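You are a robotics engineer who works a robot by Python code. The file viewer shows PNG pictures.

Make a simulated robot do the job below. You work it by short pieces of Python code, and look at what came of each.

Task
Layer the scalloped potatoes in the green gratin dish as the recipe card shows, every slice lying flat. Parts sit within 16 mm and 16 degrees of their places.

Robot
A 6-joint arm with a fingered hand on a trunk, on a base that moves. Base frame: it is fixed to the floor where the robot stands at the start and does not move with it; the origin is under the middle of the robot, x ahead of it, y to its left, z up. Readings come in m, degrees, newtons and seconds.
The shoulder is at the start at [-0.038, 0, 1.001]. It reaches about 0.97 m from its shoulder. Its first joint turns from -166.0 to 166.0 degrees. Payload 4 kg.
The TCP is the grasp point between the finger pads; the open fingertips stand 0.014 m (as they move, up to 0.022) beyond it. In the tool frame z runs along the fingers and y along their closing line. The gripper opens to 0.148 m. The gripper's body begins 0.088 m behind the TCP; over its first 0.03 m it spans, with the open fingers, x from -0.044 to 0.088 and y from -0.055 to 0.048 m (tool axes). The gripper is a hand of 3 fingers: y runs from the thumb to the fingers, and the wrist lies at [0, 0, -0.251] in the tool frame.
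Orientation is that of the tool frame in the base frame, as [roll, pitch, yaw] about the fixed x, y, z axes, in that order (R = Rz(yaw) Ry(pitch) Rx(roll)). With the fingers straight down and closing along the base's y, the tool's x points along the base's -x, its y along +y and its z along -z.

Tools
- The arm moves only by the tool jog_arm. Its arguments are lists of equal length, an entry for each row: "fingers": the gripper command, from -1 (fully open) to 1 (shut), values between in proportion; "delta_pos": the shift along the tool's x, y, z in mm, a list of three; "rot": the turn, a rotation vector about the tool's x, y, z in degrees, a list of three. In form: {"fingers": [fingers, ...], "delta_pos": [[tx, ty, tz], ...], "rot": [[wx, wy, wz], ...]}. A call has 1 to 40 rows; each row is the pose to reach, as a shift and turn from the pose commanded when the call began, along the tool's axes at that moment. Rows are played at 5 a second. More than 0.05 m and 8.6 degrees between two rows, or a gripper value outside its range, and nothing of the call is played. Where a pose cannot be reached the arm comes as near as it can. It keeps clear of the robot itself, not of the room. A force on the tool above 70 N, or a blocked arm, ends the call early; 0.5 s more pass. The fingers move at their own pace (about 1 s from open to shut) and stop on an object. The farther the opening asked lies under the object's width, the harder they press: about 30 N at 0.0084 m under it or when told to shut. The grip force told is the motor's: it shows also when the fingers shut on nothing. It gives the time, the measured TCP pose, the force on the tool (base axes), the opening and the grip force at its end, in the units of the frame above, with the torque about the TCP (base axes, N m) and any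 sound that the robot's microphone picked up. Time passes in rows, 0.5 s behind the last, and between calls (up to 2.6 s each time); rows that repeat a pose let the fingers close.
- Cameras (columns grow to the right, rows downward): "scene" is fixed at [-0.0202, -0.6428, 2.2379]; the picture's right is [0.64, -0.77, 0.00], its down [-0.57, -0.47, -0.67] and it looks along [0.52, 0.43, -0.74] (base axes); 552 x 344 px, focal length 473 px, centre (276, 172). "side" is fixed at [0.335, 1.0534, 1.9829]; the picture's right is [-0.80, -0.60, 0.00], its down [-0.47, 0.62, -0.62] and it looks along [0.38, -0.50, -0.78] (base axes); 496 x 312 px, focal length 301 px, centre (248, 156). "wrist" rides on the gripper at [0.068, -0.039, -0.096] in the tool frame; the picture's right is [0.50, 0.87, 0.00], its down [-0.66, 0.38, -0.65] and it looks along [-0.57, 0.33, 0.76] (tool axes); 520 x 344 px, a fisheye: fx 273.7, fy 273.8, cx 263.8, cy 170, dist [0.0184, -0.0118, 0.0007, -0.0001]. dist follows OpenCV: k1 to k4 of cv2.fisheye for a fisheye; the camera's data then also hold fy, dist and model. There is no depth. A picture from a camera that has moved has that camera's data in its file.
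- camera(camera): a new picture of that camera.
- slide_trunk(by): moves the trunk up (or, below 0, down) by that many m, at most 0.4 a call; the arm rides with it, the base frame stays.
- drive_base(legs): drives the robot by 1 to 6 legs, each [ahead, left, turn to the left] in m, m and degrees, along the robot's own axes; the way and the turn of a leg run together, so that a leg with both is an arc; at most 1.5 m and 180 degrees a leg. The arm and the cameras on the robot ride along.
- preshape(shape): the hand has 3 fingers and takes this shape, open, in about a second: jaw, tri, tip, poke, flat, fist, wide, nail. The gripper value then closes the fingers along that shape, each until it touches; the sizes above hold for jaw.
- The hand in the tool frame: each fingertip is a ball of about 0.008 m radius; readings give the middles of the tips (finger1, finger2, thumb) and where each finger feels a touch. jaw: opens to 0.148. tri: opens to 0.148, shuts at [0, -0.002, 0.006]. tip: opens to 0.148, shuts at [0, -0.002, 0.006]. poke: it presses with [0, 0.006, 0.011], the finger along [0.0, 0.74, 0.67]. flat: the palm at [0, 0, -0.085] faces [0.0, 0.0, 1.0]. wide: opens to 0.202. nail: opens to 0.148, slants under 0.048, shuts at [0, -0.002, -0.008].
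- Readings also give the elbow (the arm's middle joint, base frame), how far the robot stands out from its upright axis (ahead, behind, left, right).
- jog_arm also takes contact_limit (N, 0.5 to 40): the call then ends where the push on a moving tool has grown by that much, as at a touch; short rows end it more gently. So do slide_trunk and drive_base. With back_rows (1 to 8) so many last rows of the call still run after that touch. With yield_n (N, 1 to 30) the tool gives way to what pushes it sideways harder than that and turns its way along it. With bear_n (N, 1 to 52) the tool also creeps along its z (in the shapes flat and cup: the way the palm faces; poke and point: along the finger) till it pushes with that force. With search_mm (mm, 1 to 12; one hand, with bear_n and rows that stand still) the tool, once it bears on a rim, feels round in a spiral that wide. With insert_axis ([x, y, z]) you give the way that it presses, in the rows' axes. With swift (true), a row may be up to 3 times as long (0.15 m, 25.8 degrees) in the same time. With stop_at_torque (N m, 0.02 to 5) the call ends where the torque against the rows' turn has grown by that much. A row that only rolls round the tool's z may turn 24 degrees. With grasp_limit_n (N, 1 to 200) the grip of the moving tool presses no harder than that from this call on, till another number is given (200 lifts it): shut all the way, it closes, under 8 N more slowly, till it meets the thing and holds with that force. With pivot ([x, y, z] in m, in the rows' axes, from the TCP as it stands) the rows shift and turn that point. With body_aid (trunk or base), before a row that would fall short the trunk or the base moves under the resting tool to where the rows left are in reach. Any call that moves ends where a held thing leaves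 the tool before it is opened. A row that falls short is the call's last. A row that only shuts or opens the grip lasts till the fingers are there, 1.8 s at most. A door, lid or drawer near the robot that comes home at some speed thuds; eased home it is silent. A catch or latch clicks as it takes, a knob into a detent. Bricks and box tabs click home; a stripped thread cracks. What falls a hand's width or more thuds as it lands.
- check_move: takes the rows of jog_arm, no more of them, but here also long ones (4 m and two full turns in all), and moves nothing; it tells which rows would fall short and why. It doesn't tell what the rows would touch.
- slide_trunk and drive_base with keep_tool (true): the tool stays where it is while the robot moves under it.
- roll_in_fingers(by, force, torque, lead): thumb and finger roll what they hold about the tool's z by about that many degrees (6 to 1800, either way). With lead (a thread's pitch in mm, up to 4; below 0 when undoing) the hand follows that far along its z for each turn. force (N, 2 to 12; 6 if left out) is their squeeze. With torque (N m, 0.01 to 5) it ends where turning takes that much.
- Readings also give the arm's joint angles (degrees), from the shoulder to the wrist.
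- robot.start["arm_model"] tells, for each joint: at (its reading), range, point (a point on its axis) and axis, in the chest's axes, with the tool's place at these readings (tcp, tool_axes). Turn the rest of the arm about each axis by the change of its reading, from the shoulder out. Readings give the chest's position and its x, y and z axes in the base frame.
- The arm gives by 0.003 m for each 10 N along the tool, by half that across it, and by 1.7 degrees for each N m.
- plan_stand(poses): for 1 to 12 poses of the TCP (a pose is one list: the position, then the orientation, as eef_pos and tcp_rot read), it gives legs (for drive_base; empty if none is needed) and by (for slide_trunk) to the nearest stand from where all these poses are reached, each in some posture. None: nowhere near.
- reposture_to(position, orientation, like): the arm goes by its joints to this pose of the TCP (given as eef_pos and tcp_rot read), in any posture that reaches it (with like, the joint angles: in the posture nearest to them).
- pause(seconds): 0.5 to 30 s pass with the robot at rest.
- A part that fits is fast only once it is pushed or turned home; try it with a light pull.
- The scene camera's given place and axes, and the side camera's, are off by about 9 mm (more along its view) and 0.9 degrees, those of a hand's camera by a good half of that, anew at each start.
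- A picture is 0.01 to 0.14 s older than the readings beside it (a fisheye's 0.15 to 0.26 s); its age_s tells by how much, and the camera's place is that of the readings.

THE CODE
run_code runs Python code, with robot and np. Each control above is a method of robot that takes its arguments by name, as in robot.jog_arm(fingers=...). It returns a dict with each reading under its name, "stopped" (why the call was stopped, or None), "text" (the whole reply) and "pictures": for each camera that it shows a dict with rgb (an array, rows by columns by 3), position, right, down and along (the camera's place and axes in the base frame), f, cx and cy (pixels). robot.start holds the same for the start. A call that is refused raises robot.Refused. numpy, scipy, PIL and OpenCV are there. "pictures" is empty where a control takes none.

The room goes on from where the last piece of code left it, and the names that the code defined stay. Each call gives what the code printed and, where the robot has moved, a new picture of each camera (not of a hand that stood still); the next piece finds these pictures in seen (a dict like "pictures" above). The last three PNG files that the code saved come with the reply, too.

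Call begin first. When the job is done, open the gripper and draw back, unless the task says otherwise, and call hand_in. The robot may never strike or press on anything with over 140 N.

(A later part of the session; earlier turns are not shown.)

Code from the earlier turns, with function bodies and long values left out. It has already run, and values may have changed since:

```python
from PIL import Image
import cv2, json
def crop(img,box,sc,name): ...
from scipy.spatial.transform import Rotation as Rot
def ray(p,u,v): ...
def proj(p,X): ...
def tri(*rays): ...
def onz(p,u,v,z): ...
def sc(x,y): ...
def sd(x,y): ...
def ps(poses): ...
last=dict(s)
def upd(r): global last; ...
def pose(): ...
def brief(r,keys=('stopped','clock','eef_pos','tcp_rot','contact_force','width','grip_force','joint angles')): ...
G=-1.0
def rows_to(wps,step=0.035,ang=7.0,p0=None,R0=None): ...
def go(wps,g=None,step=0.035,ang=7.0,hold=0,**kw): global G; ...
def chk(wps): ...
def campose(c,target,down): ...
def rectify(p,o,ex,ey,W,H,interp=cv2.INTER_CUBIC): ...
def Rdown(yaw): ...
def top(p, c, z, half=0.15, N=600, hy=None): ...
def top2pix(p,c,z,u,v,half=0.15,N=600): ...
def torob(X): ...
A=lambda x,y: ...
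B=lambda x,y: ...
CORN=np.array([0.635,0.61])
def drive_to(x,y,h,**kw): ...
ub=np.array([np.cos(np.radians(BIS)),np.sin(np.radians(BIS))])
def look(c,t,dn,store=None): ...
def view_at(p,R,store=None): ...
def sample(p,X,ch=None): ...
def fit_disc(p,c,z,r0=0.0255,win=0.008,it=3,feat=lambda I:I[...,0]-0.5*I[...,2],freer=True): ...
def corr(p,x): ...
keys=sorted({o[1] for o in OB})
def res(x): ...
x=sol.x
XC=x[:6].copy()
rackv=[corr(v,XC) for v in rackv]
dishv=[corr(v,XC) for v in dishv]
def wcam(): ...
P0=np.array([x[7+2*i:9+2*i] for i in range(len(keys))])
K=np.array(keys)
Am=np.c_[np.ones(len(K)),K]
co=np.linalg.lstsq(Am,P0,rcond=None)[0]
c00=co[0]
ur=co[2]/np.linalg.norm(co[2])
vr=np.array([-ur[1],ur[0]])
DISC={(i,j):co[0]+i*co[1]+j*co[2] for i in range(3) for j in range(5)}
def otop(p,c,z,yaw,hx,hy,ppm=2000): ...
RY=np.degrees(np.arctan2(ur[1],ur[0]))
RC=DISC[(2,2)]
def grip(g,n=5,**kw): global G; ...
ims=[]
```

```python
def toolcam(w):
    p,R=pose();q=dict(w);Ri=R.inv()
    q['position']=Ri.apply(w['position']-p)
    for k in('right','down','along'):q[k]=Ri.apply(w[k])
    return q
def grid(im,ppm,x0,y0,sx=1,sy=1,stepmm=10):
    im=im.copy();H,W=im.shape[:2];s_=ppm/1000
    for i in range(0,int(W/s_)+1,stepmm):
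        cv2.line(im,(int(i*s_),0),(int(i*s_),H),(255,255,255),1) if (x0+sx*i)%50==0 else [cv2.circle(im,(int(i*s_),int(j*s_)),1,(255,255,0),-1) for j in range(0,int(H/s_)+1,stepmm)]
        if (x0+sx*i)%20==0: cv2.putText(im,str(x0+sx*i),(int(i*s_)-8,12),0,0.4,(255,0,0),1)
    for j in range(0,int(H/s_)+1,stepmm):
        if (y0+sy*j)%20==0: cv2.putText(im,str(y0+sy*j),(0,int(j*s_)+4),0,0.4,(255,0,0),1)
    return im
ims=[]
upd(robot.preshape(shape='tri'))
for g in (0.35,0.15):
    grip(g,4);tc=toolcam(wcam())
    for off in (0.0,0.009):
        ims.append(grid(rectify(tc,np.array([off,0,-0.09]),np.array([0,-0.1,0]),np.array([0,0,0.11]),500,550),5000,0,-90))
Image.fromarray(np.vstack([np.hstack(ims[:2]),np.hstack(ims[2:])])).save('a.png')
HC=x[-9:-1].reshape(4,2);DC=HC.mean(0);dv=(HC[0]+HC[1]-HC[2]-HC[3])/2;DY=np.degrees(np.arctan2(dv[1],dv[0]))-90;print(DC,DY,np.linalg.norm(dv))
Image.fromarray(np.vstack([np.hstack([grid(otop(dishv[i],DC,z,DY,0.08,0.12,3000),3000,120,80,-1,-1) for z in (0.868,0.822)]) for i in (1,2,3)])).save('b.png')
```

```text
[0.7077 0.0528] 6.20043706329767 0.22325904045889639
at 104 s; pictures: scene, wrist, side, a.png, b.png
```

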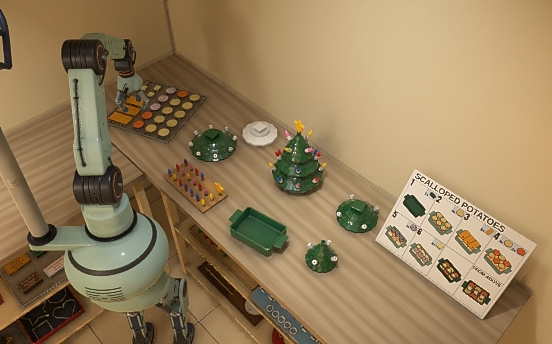

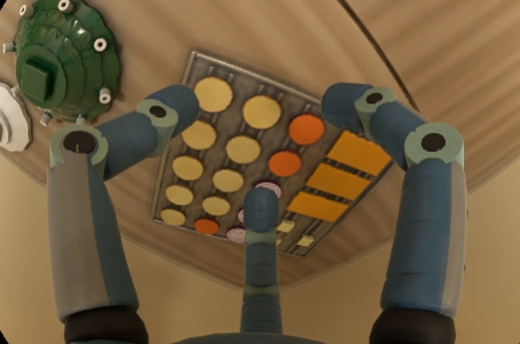

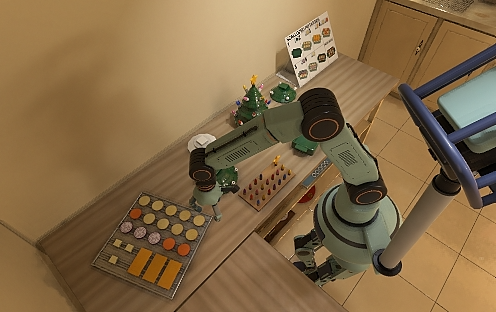

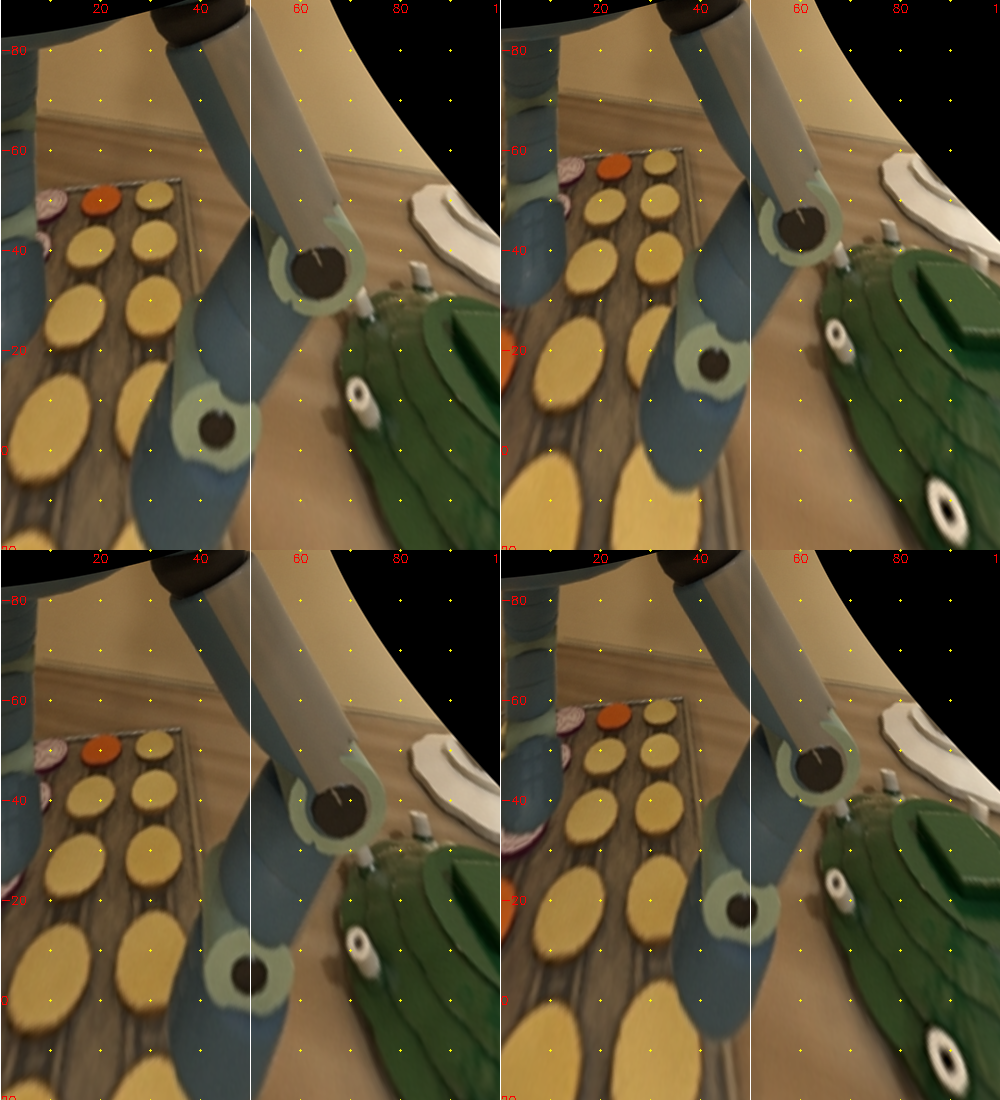

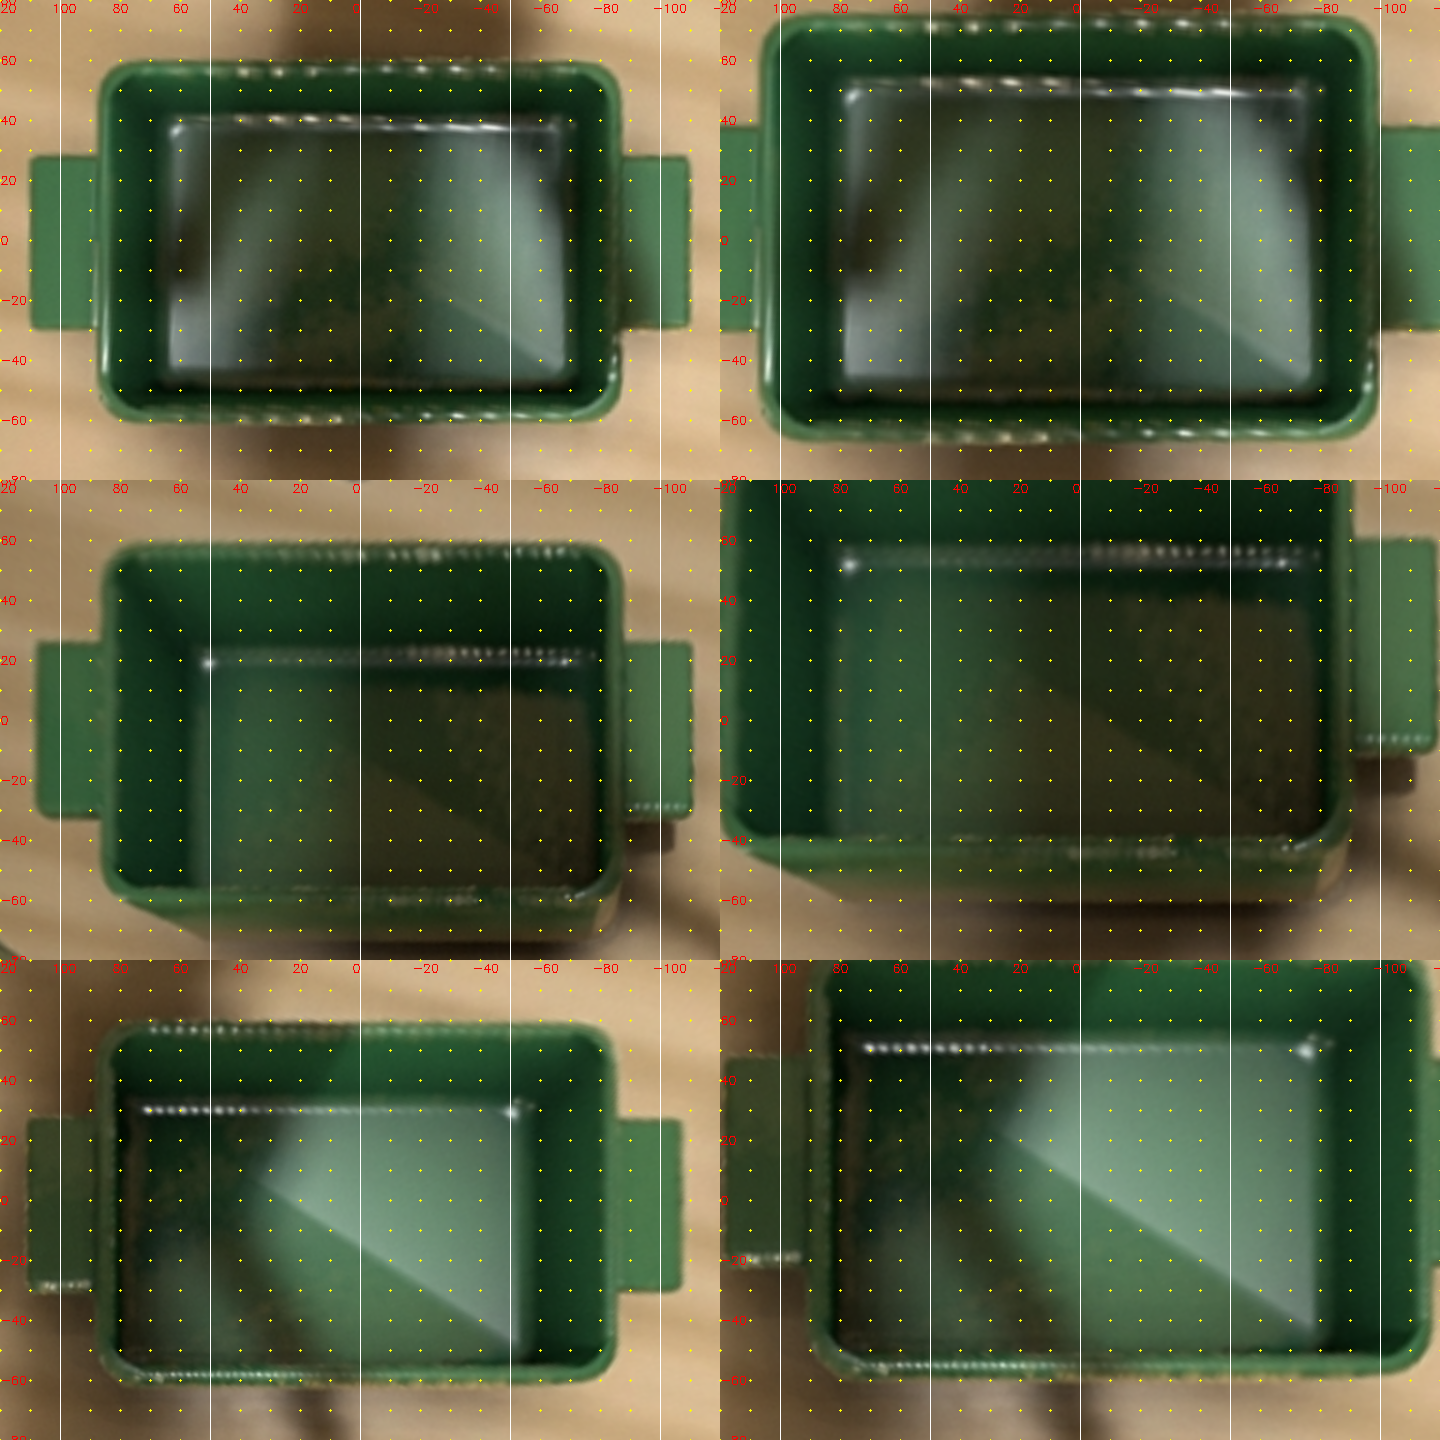

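```python
ims=[]
for sh in ('flat','wide','poke','fist'):
    upd(robot.preshape(shape=sh));print(sh,last['width'],last['fingertips'])
    for g in (-1,-0.6,0,0.5):
        r=grip(g,4);print(g,r['width'],r['fingertips'])
        if g in (-1,0,0.5): ims.append(wcam()['rgb'])
Image.fromarray(np.vstack([np.hstack(ims[i:i+3]) for i in (0,3,6,9)])).save('a.png')
```

```text
flat 0.0 [[0.0154, 0.0137, 0.0155], [-0.0174, 0.0108, 0.015], [0.0003, 0.0305, -0.0076]]
-1 0.142 [[0.0117, 0.0115, 0.0139], [-0.0152, 0.0072, 0.0155], [0.0001, 0.0344, -0.0106]]
-0.6 0.142 [[0.0117, 0.0115, 0.0139], [-0.0152, 0.0072, 0.0155], [0.0001, 0.0344, -0.0106]]
0 0.142 [[0.0117, 0.0115, 0.0139], [-0.0152, 0.0072, 0.0155], [0.0001, 0.0344, -0.0106]]
0.5 0.142 [[0.0117, 0.0115, 0.0139], [-0.0152, 0.0072, 0.0155], [0.0001, 0.0344, -0.0106]]
wide 0.1899 [[0.0936, 0.0532, -0.0098], [-0.094, 0.0549, -0.0103], [-0.0004, -0.102, -0.0073]]
-1 0.2011 [[0.0941, 0.0549, -0.0111], [-0.0956, 0.0548, -0.0128], [-0.0001, -0.1099, -0.0142]]
-0.6 0.1607 [[0.0763, 0.044, 0.0022], [-0.0771, 0.0439, 0.0024], [0.0002, -0.0887, 0.0022]]
0 0.0994 [[0.0505, 0.0287, 0.0061], [-0.0507, 0.0294, 0.0071], [-0.0002, -0.0574, 0.0068]]
0.5 0.0486 [[0.0292, 0.0157, 0.006], [-0.0294, 0.0159, 0.0069], [0.0, -0.033, 0.0064]]
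poke 0.0 [[0.0159, 0.0091, -0.0296], [-0.0156, 0.0075, -0.0308], [-0.0001, 0.0016, 0.0056]]
-1 0.0 [[0.0157, 0.0095, -0.0316], [-0.0169, 0.0091, -0.0327], [0.0, -0.0002, 0.0058]]
-0.6 0.0 [[0.0157, 0.0095, -0.0316], [-0.0169, 0.0091, -0.0327], [0.0, -0.0002, 0.0058]]
0 0.0 [[0.0157, 0.0095, -0.0316], [-0.0169, 0.0091, -0.0327], [0.0, -0.0002, 0.0058]]
0.5 0.0 [[0.0157, 0.0095, -0.0316], [-0.0169, 0.0091, -0.0327], [0.0, -0.0002, 0.0058]]
fist 0.0 [[-0.0144, -0.0102, -0.0176], [0.0144, -0.022, -0.0369], [0.0003, 0.0341, -0.0357]]
-1 0.0 [[-0.0148, -0.0102, -0.018], [0.0135, -0.0218, -0.0378], [0.0, 0.0342, -0.037]]
-0.6 0.0 [[-0.0148, -0.0102, -0.018], [0.0153, -0.0219, -0.0373], [-0.0006, 0.0335, -0.0399]]
0 0.0 [[-0.0165, -0.0097, -0.0193], [0.0147, -0.0221, -0.0389], [-0.0003, 0.0346, -0.0383]]
0.5 0.0 [[-0.0165, -0.0097, -0.0193], [0.0147, -0.0221, -0.0389], [-0.0003, 0.0346, -0.0383]]
at 173 s; pictures: scene, wrist, side, a.png
```

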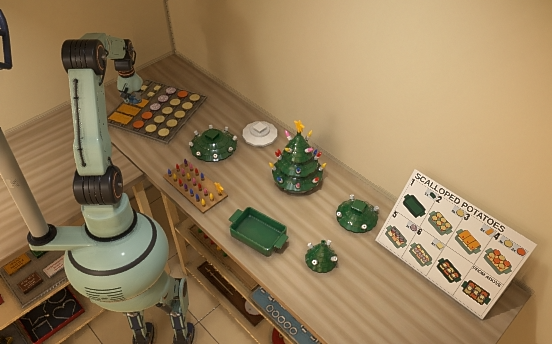

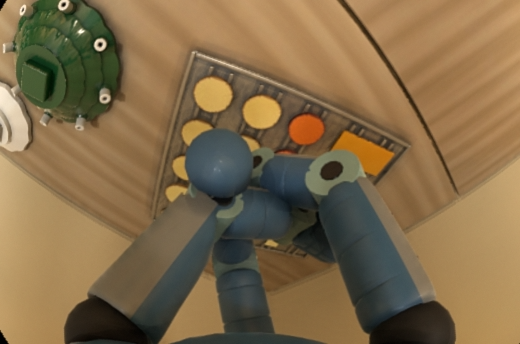

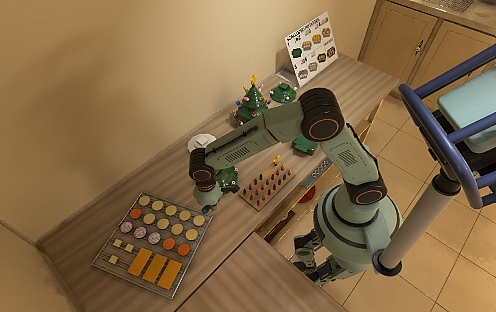

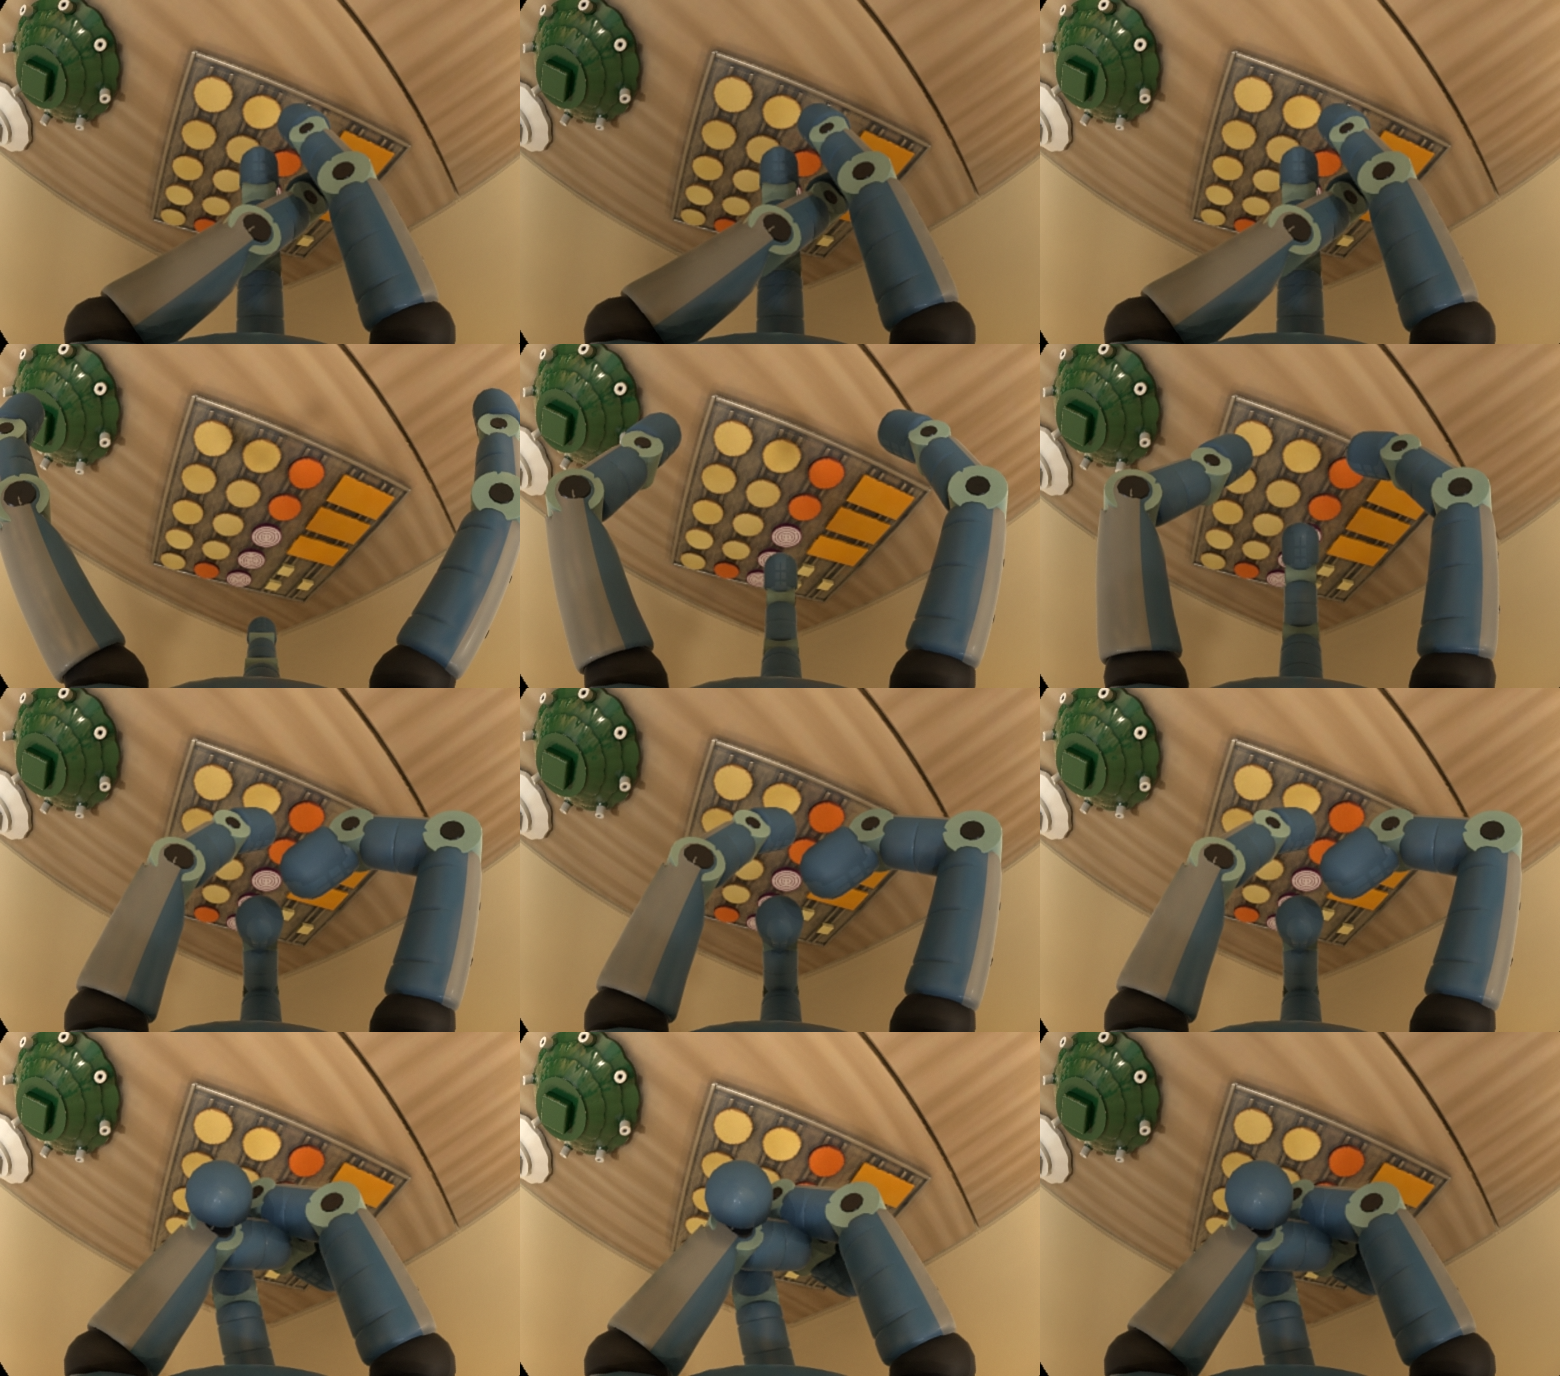

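```python
upd(robot.preshape(shape='poke'));upd(robot.pause(seconds=1));tcp_=toolcam(wcam());print(last['fingertips'])
upd(robot.preshape(shape='tri'));grip(-1,4);tco=toolcam(wcam());print(last['fingertips'])
e1=np.array([np.cos(np.pi/6),0.5,0]);n1=np.array([0.5,-np.cos(np.pi/6),0])
ims=[grid(rectify(tco,np.array([0.009,0,-0.09]),np.array([0,-0.1,0]),np.array([0,0,0.11]),500,550),5000,0,-90),
grid(rectify(tcp_,np.array([0.009,0,-0.09]),np.array([0,-0.1,0]),np.array([0,0,0.11]),500,550),5000,0,-90),
grid(rectify(tcp_,0.009*n1+np.array([0,0,-0.09]),0.1*e1,np.array([0,0,0.11]),500,550),5000,0,-90)]
Image.fromarray(np.hstack(ims)).save('a.png')
r=drive_to(*(CORN-0.29*ub),last['robot x, y, heading'][2]);print(r['text'])
a=robot.camera(camera='side')['pictures']['side'];b=robot.camera(camera='scene')['pictures']['scene']
crop(b['rgb'],(60,160,260,344),6,'b.png')
```

```text
[[0.0162, 0.0087, -0.0329], [-0.0169, 0.0106, -0.0321], [0.0005, 0.0001, 0.0059]]
[[0.0708, 0.0415, 0.0061], [-0.0709, 0.0422, 0.006], [0.0003, -0.0821, 0.0061]]
stopped in leg 1: the robot was blocked (the scanner: something stands in the base's way); the commanded pose is now the measured one [0.397, 0.4177, 39.6] [0.7736, 0.7426, 1.0483]
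clock: 180.2
eef_pos: [0.7736, 0.7426, 1.0483]
tcp_rot: [180.0, -0.1, -170.3]
contact_force: [-0.4, -0.7, 0.1]
wrist_torque: [-0.01, -0.01, 0.04]
width: 0.1482
grip_force: 0.1
shape: tri
fingertips: [[0.0708, 0.0415, 0.0061], [-0.0709, 0.0422, 0.006], [0.0003, -0.0821, 0.0061]]
joint angles: [-1.5, 21.5, 0.0, 98.0, -0.1, 54.7, -58.6]
elbow: [0.5487, 0.5417, 1.4668]
trunk travel left (down, up): [-0.3, 0.017]
robot x, y, heading: [0.397, 0.4177, 39.6]
stands out: [0.585, 0.26, 0.329, 0.26]
chest position: [0.3674, 0.3878, 1.156]
chest axes: [[0.765, 0.6363, -0.0995], [-0.6395, 0.7688, 0.0], [0.0765, 0.0636, 0.995]]
stops so far: 1
stopped in leg 1: the robot was blocked (the scanner: something stands in the base's way); the commanded pose is now the measured one
at 180 s; pictures: scene, wrist, side, a.png, b.png
```

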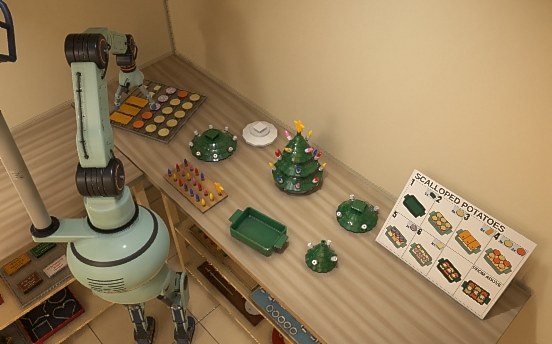

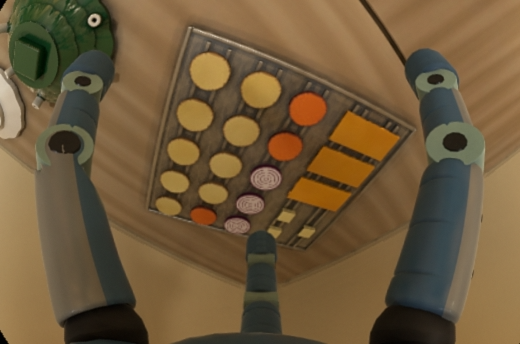

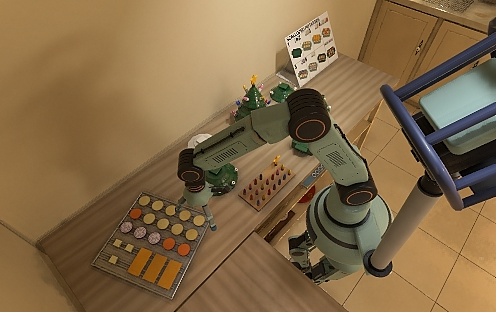

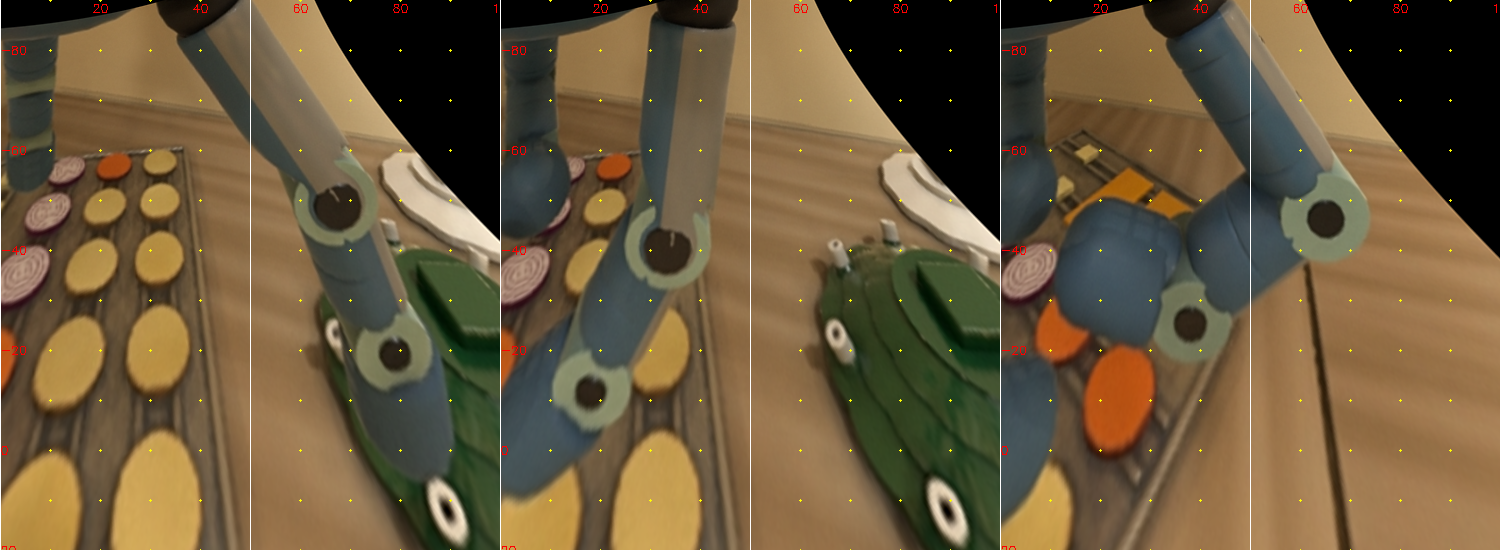

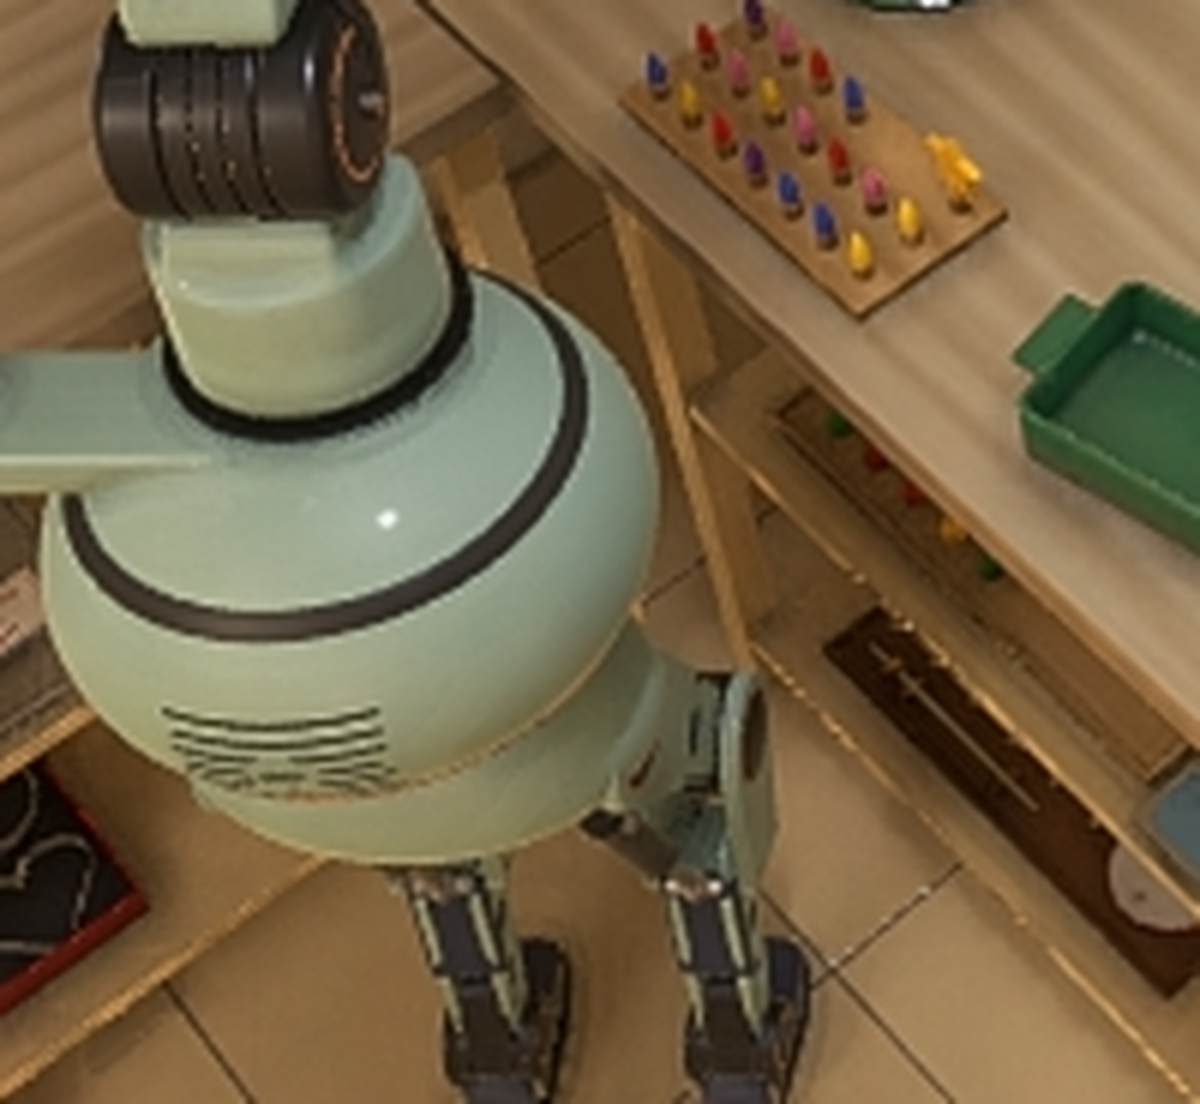

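```python
def U3(u,v,z,o=None):
    o=c00 if o is None else o
    return np.array([*(o+u*ur+v*vr),z])
lowv=[]
look(U3(-0.17,0.05,0.965),U3(0.03,0.05,0.87),[0,0,1],lowv)
look(U3(-0.16,0.17,0.965),U3(0.03,0.20,0.87),[0,0,1],lowv)
view_at(U3(-0.03,0.06,0.90),Rot.from_euler('z',RY,degrees=True)*Rot.from_euler('y',15,degrees=True)*Rdown(150),lowv)
crop(lowv[0]['rgb'],(110,20,410,200),5,'a.png');crop(lowv[1]['rgb'],(110,20,410,200),5,'b.png');crop(lowv[2]['rgb'],(110,0,410,200),5,'c.png')
```

```text
None [0.7703, 0.7541, 0.9091] [167.5, 20.3, 164.1] [-8.6, 29.4, 0.0, 120.3, -72.6, 13.5, 41.6]
None [0.7452, 0.8865, 0.9093] [168.1, 19.7, 173.3] [-19.0, 37.5, 0.0, 102.0, -43.2, 20.9, 11.9]
None [0.7953, 0.7713, 0.8989] [-172.5, -13.0, 165.8] [0.5, 47.4, 0.0, 79.3, 6.7, 61.6, -41.3]
at 186 s; pictures: scene, wrist, side, a.png, b.png, c.png
```

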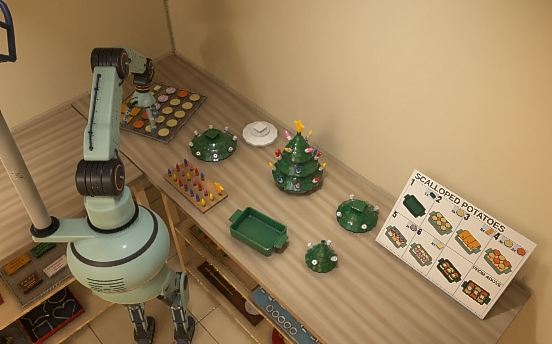

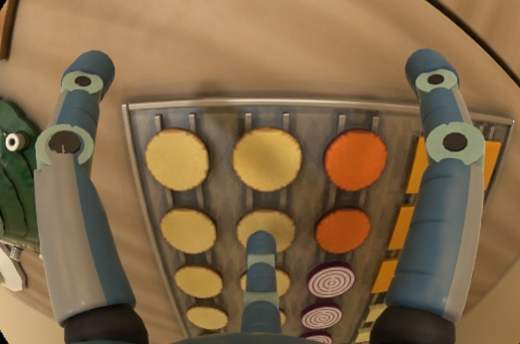

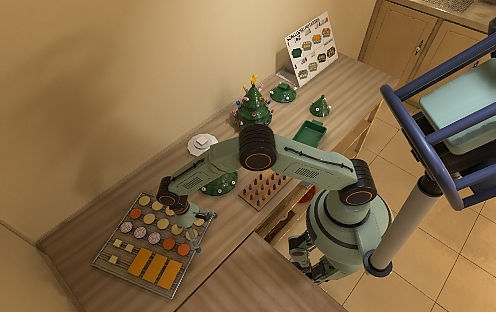

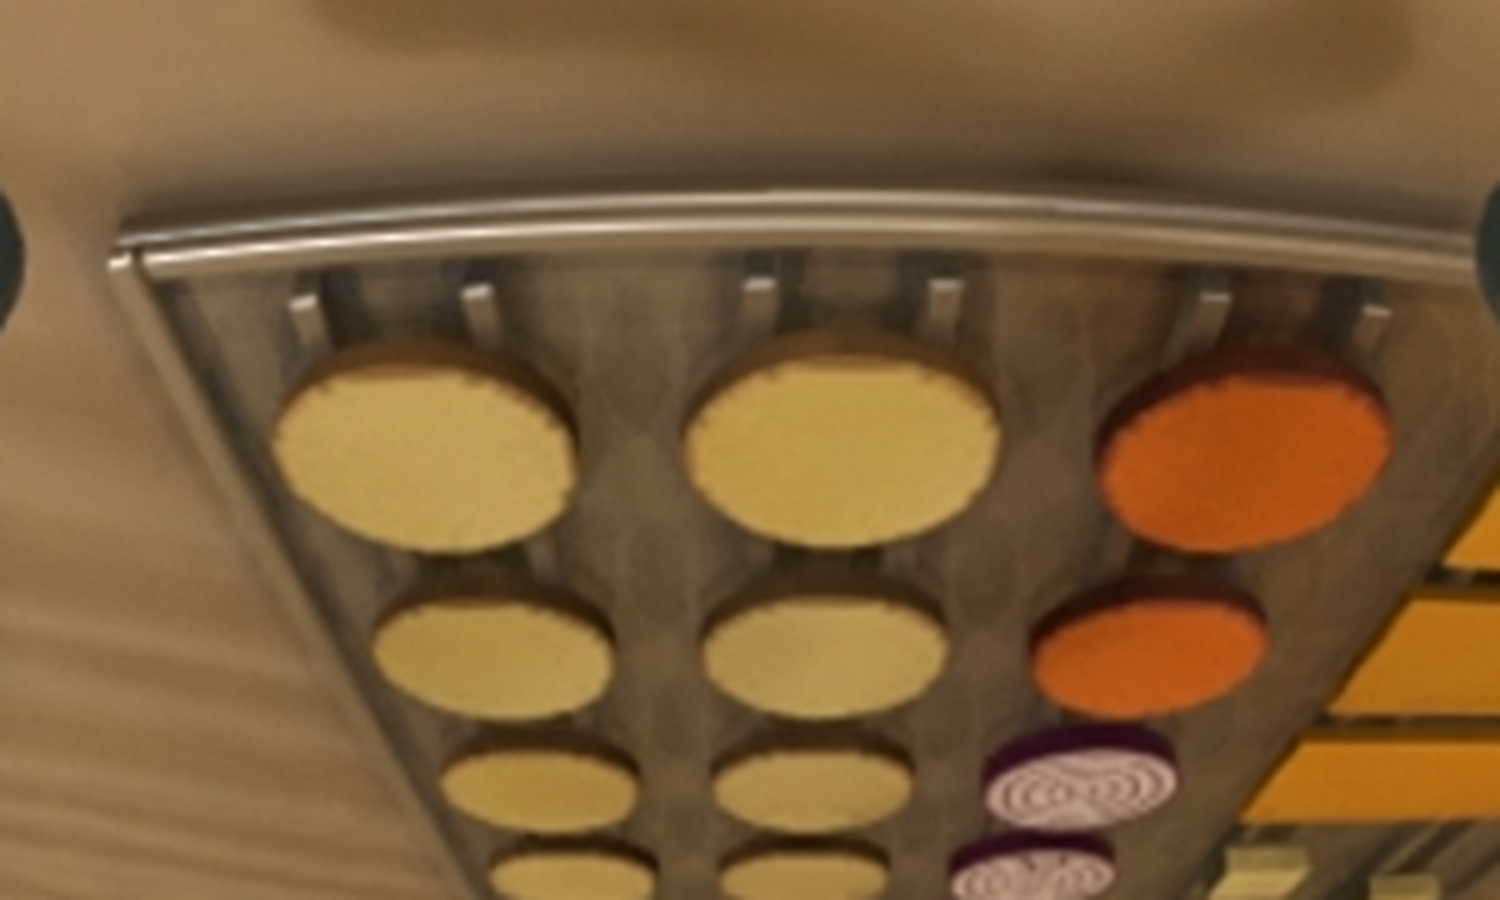

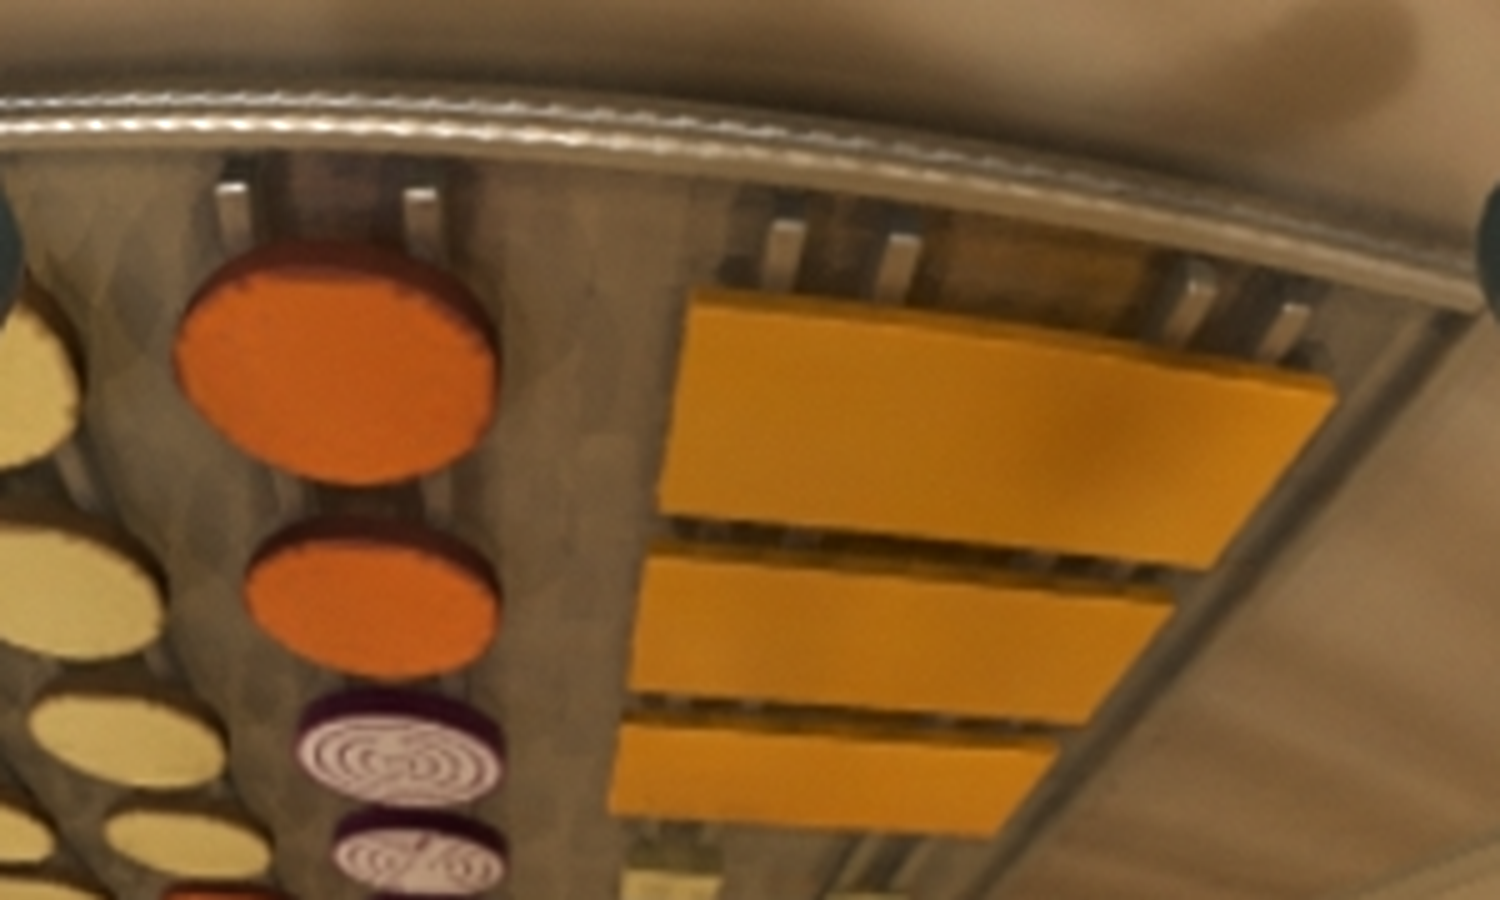

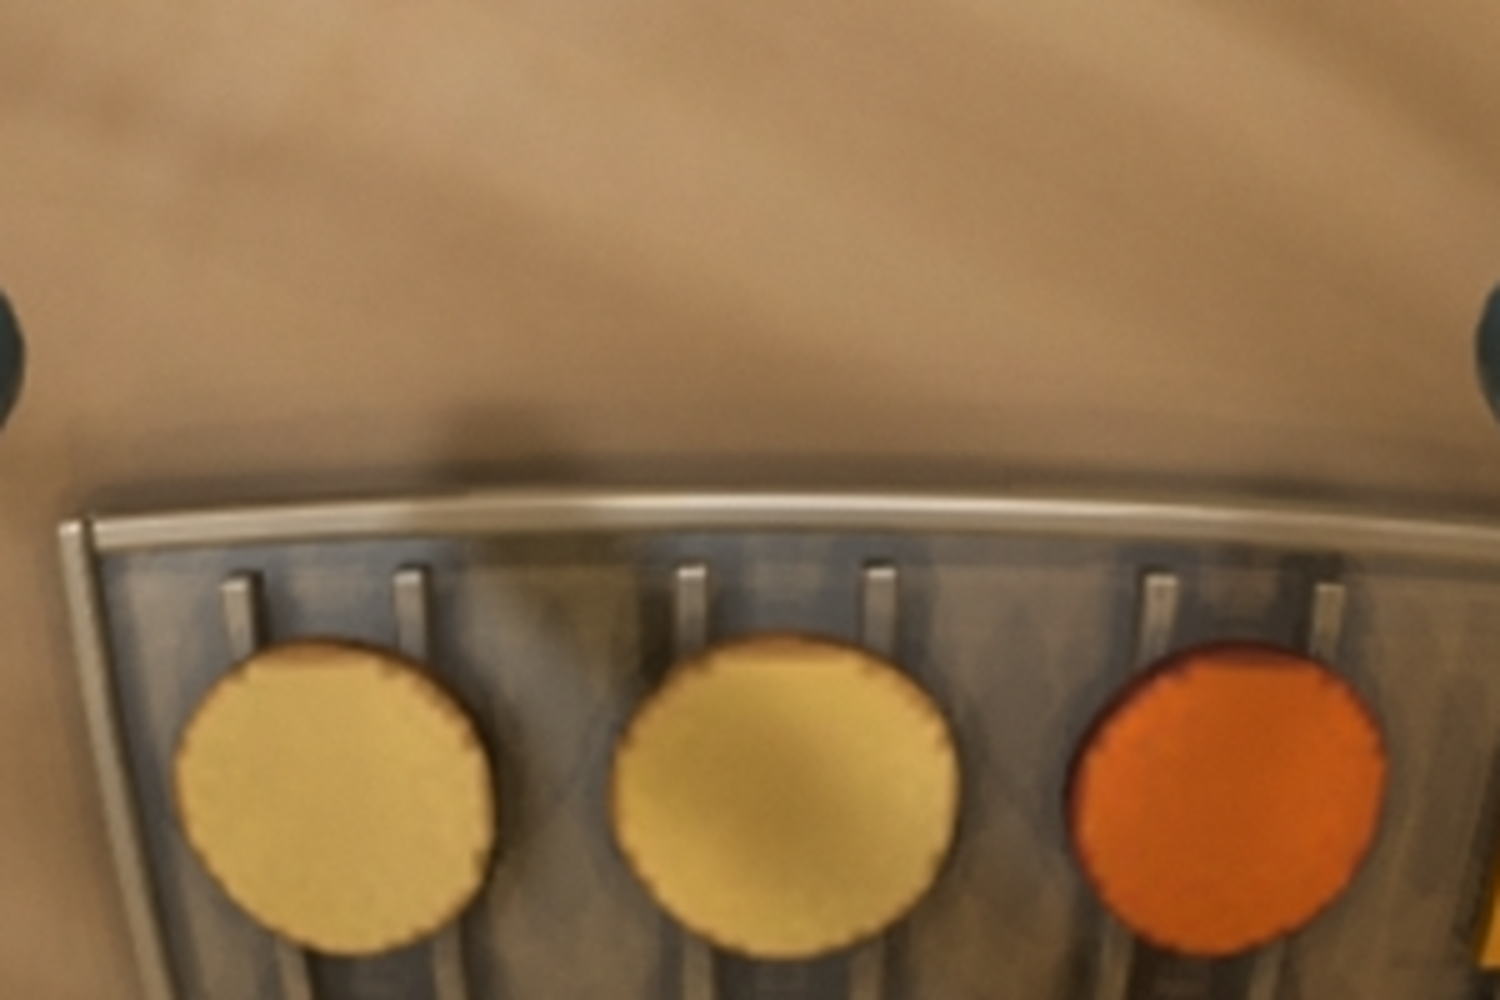

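```python
La=lambda x,y:ray(lowv[0],110+x/5,20+y/5);Lb=lambda x,y:ray(lowv[1],110+x/5,20+y/5);Lc=lambda x,y:ray(lowv[2],110+x/5,y/5)
def toU(X): d=X[:2]-c00;return np.round([d@ur*1000,d@vr*1000,X[2]*1000],1)
for n,rs in [('rail1',[La(303,302),Lc(238,580)]),('rail2',[La(478,291),Lc(411,572)]),('rail3',[La(760,285),Lc(691,570)]),('rail4',[La(945,286),Lc(879,571)]),('rail5',[La(1214,296),Lb(232,188),Lc(1159,578)]),('rail6',[La(1376,311),Lb(421,194),Lc(1328,588)]),('rim corner',[La(120,264),Lc(72,525)])]:
    X,e=tri(*rs);print(n,toU(X),round(e*1000,1))
def onu(r,u):
    o,d=r;n=np.r_[ur,0];t=(u-(o[:2]-c00)@ur)/(d@n);return toU(o+t*d)
print('disc side',onu(La(835,372),-0.0225),onu(La(835,330),-0.024), 'orange',onu(Lb(340,280),-0.0225),onu(Lb(340,240),-0.024))
print('onion',onu(Lb(400,718),0.131-0.024),onu(Lb(400,688),0.131-0.024))
print('rail end',onu(La(760,285),-0.035),onu(La(760,252),-0.035))
print('tray',onu(La(800,232),-0.044),onu(La(800,192),-0.044))
for z in (0.836,0.837,0.838): print('cheese',[toU(onz(lowv[1],110+a_/5,20+b_/5,z)) for a_,b_ in [(694,308),(1336,398),(658,512),(1210,570)]])
print(onu(Lb(1000,330),-0.022),onu(Lb(1000,312),-0.022))
for k in (0,1,2):
    print([ (np.round(toU(np.r_[f[0],0.839])[:2],1),round(f[1]*2000,1),round(f[2],2)) for f in [fit_disc(lowv[k],DISC[key],0.839,r0=0.024) for key in [(0,0),(1,0),(2,0),(2,1)]] if f])
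Image.fromarray(np.vstack([grid(otop(v,U3(0.0,0.14,0)[:2],0.837,RY,0.05,0.2,3500),3500,340,50,-1,-1) for v in lowv+[rackv[6]]])).save('a.png')
```

```text
rail1 [-33.8 -11.4 834.5] 0.9
rail2 [-34.   14.1 834.5] 0.8
rail3 [-33.5  52.7 834.3] 0.5
rail4 [-33.4  78.  834. ] 0.4
rail5 [-31.9 118.1 831.6] 1.0
rail6 [-31.8 144.1 831.6] 0.8
rim corner [-43.  -37.6 832.6] 0.8
disc side [-22.5  62.6 840.7] [-24.   62.8 834. ] orange [-22.5 134.6 839.9] [-24.  133.6 833.7]
onion [107.  134.  839.8] [107.  133.1 832.6]
rail end [-35.   52.1 835.8] [-35.   52.1 829.3]
tray [-44.   57.4 834.8] [-44.   57.5 826.8]
cheese [array([-18.1, 182.6, 836. ]), array([-19. , 281.6, 836. ]), array([ 31. , 182.3, 836. ]), array([ 31. , 282.4, 836. ])]
cheese [array([-19.2, 182.5, 837. ]), array([-20. , 280.7, 837. ]), array([ 29.6, 182.2, 837. ]), array([ 29.6, 281.6, 837. ])]
cheese [array([-20.2, 182.4, 838. ]), array([-21.1, 279.9, 838. ]), array([ 28.2, 182.1, 838. ]), array([ 28.2, 280.7, 838. ])]
[-22.  225.1 836.8] [-22.  225.5 833.2]
[(array([ 0.5, -0.5]), np.float64(48.3), np.float64(0.93)), (array([ 0.1, 65. ]), np.float64(48.3), np.float64(0.96)), (array([  0.1, 130.3]), np.float64(47.4), np.float64(0.89)), (array([ 64.9, 130.2]), np.float64(47.3), np.float64(0.93))]
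[(array([0.9, 0. ]), np.float64(48.7), np.float64(0.76)), (array([-1. , 63.1]), np.float64(54.2), np.float64(0.47)), (array([  0.5, 131.6]), np.float64(47.5), np.float64(0.83)), (array([ 65.8, 131.8]), np.float64(47.8), np.float64(0.86))]
[(array([-1.2,  1.2]), np.float64(48.1), np.float64(1.0)), (array([-1.3, 66.2]), np.float64(48.3), np.float64(1.0)), (array([ -1. , 131.2]), np.float64(47.4), np.float64(0.93)), (array([ 64.2, 131.2]), np.float64(47.3), np.float64(0.94))]
at 186 s; pictures: a.png
```

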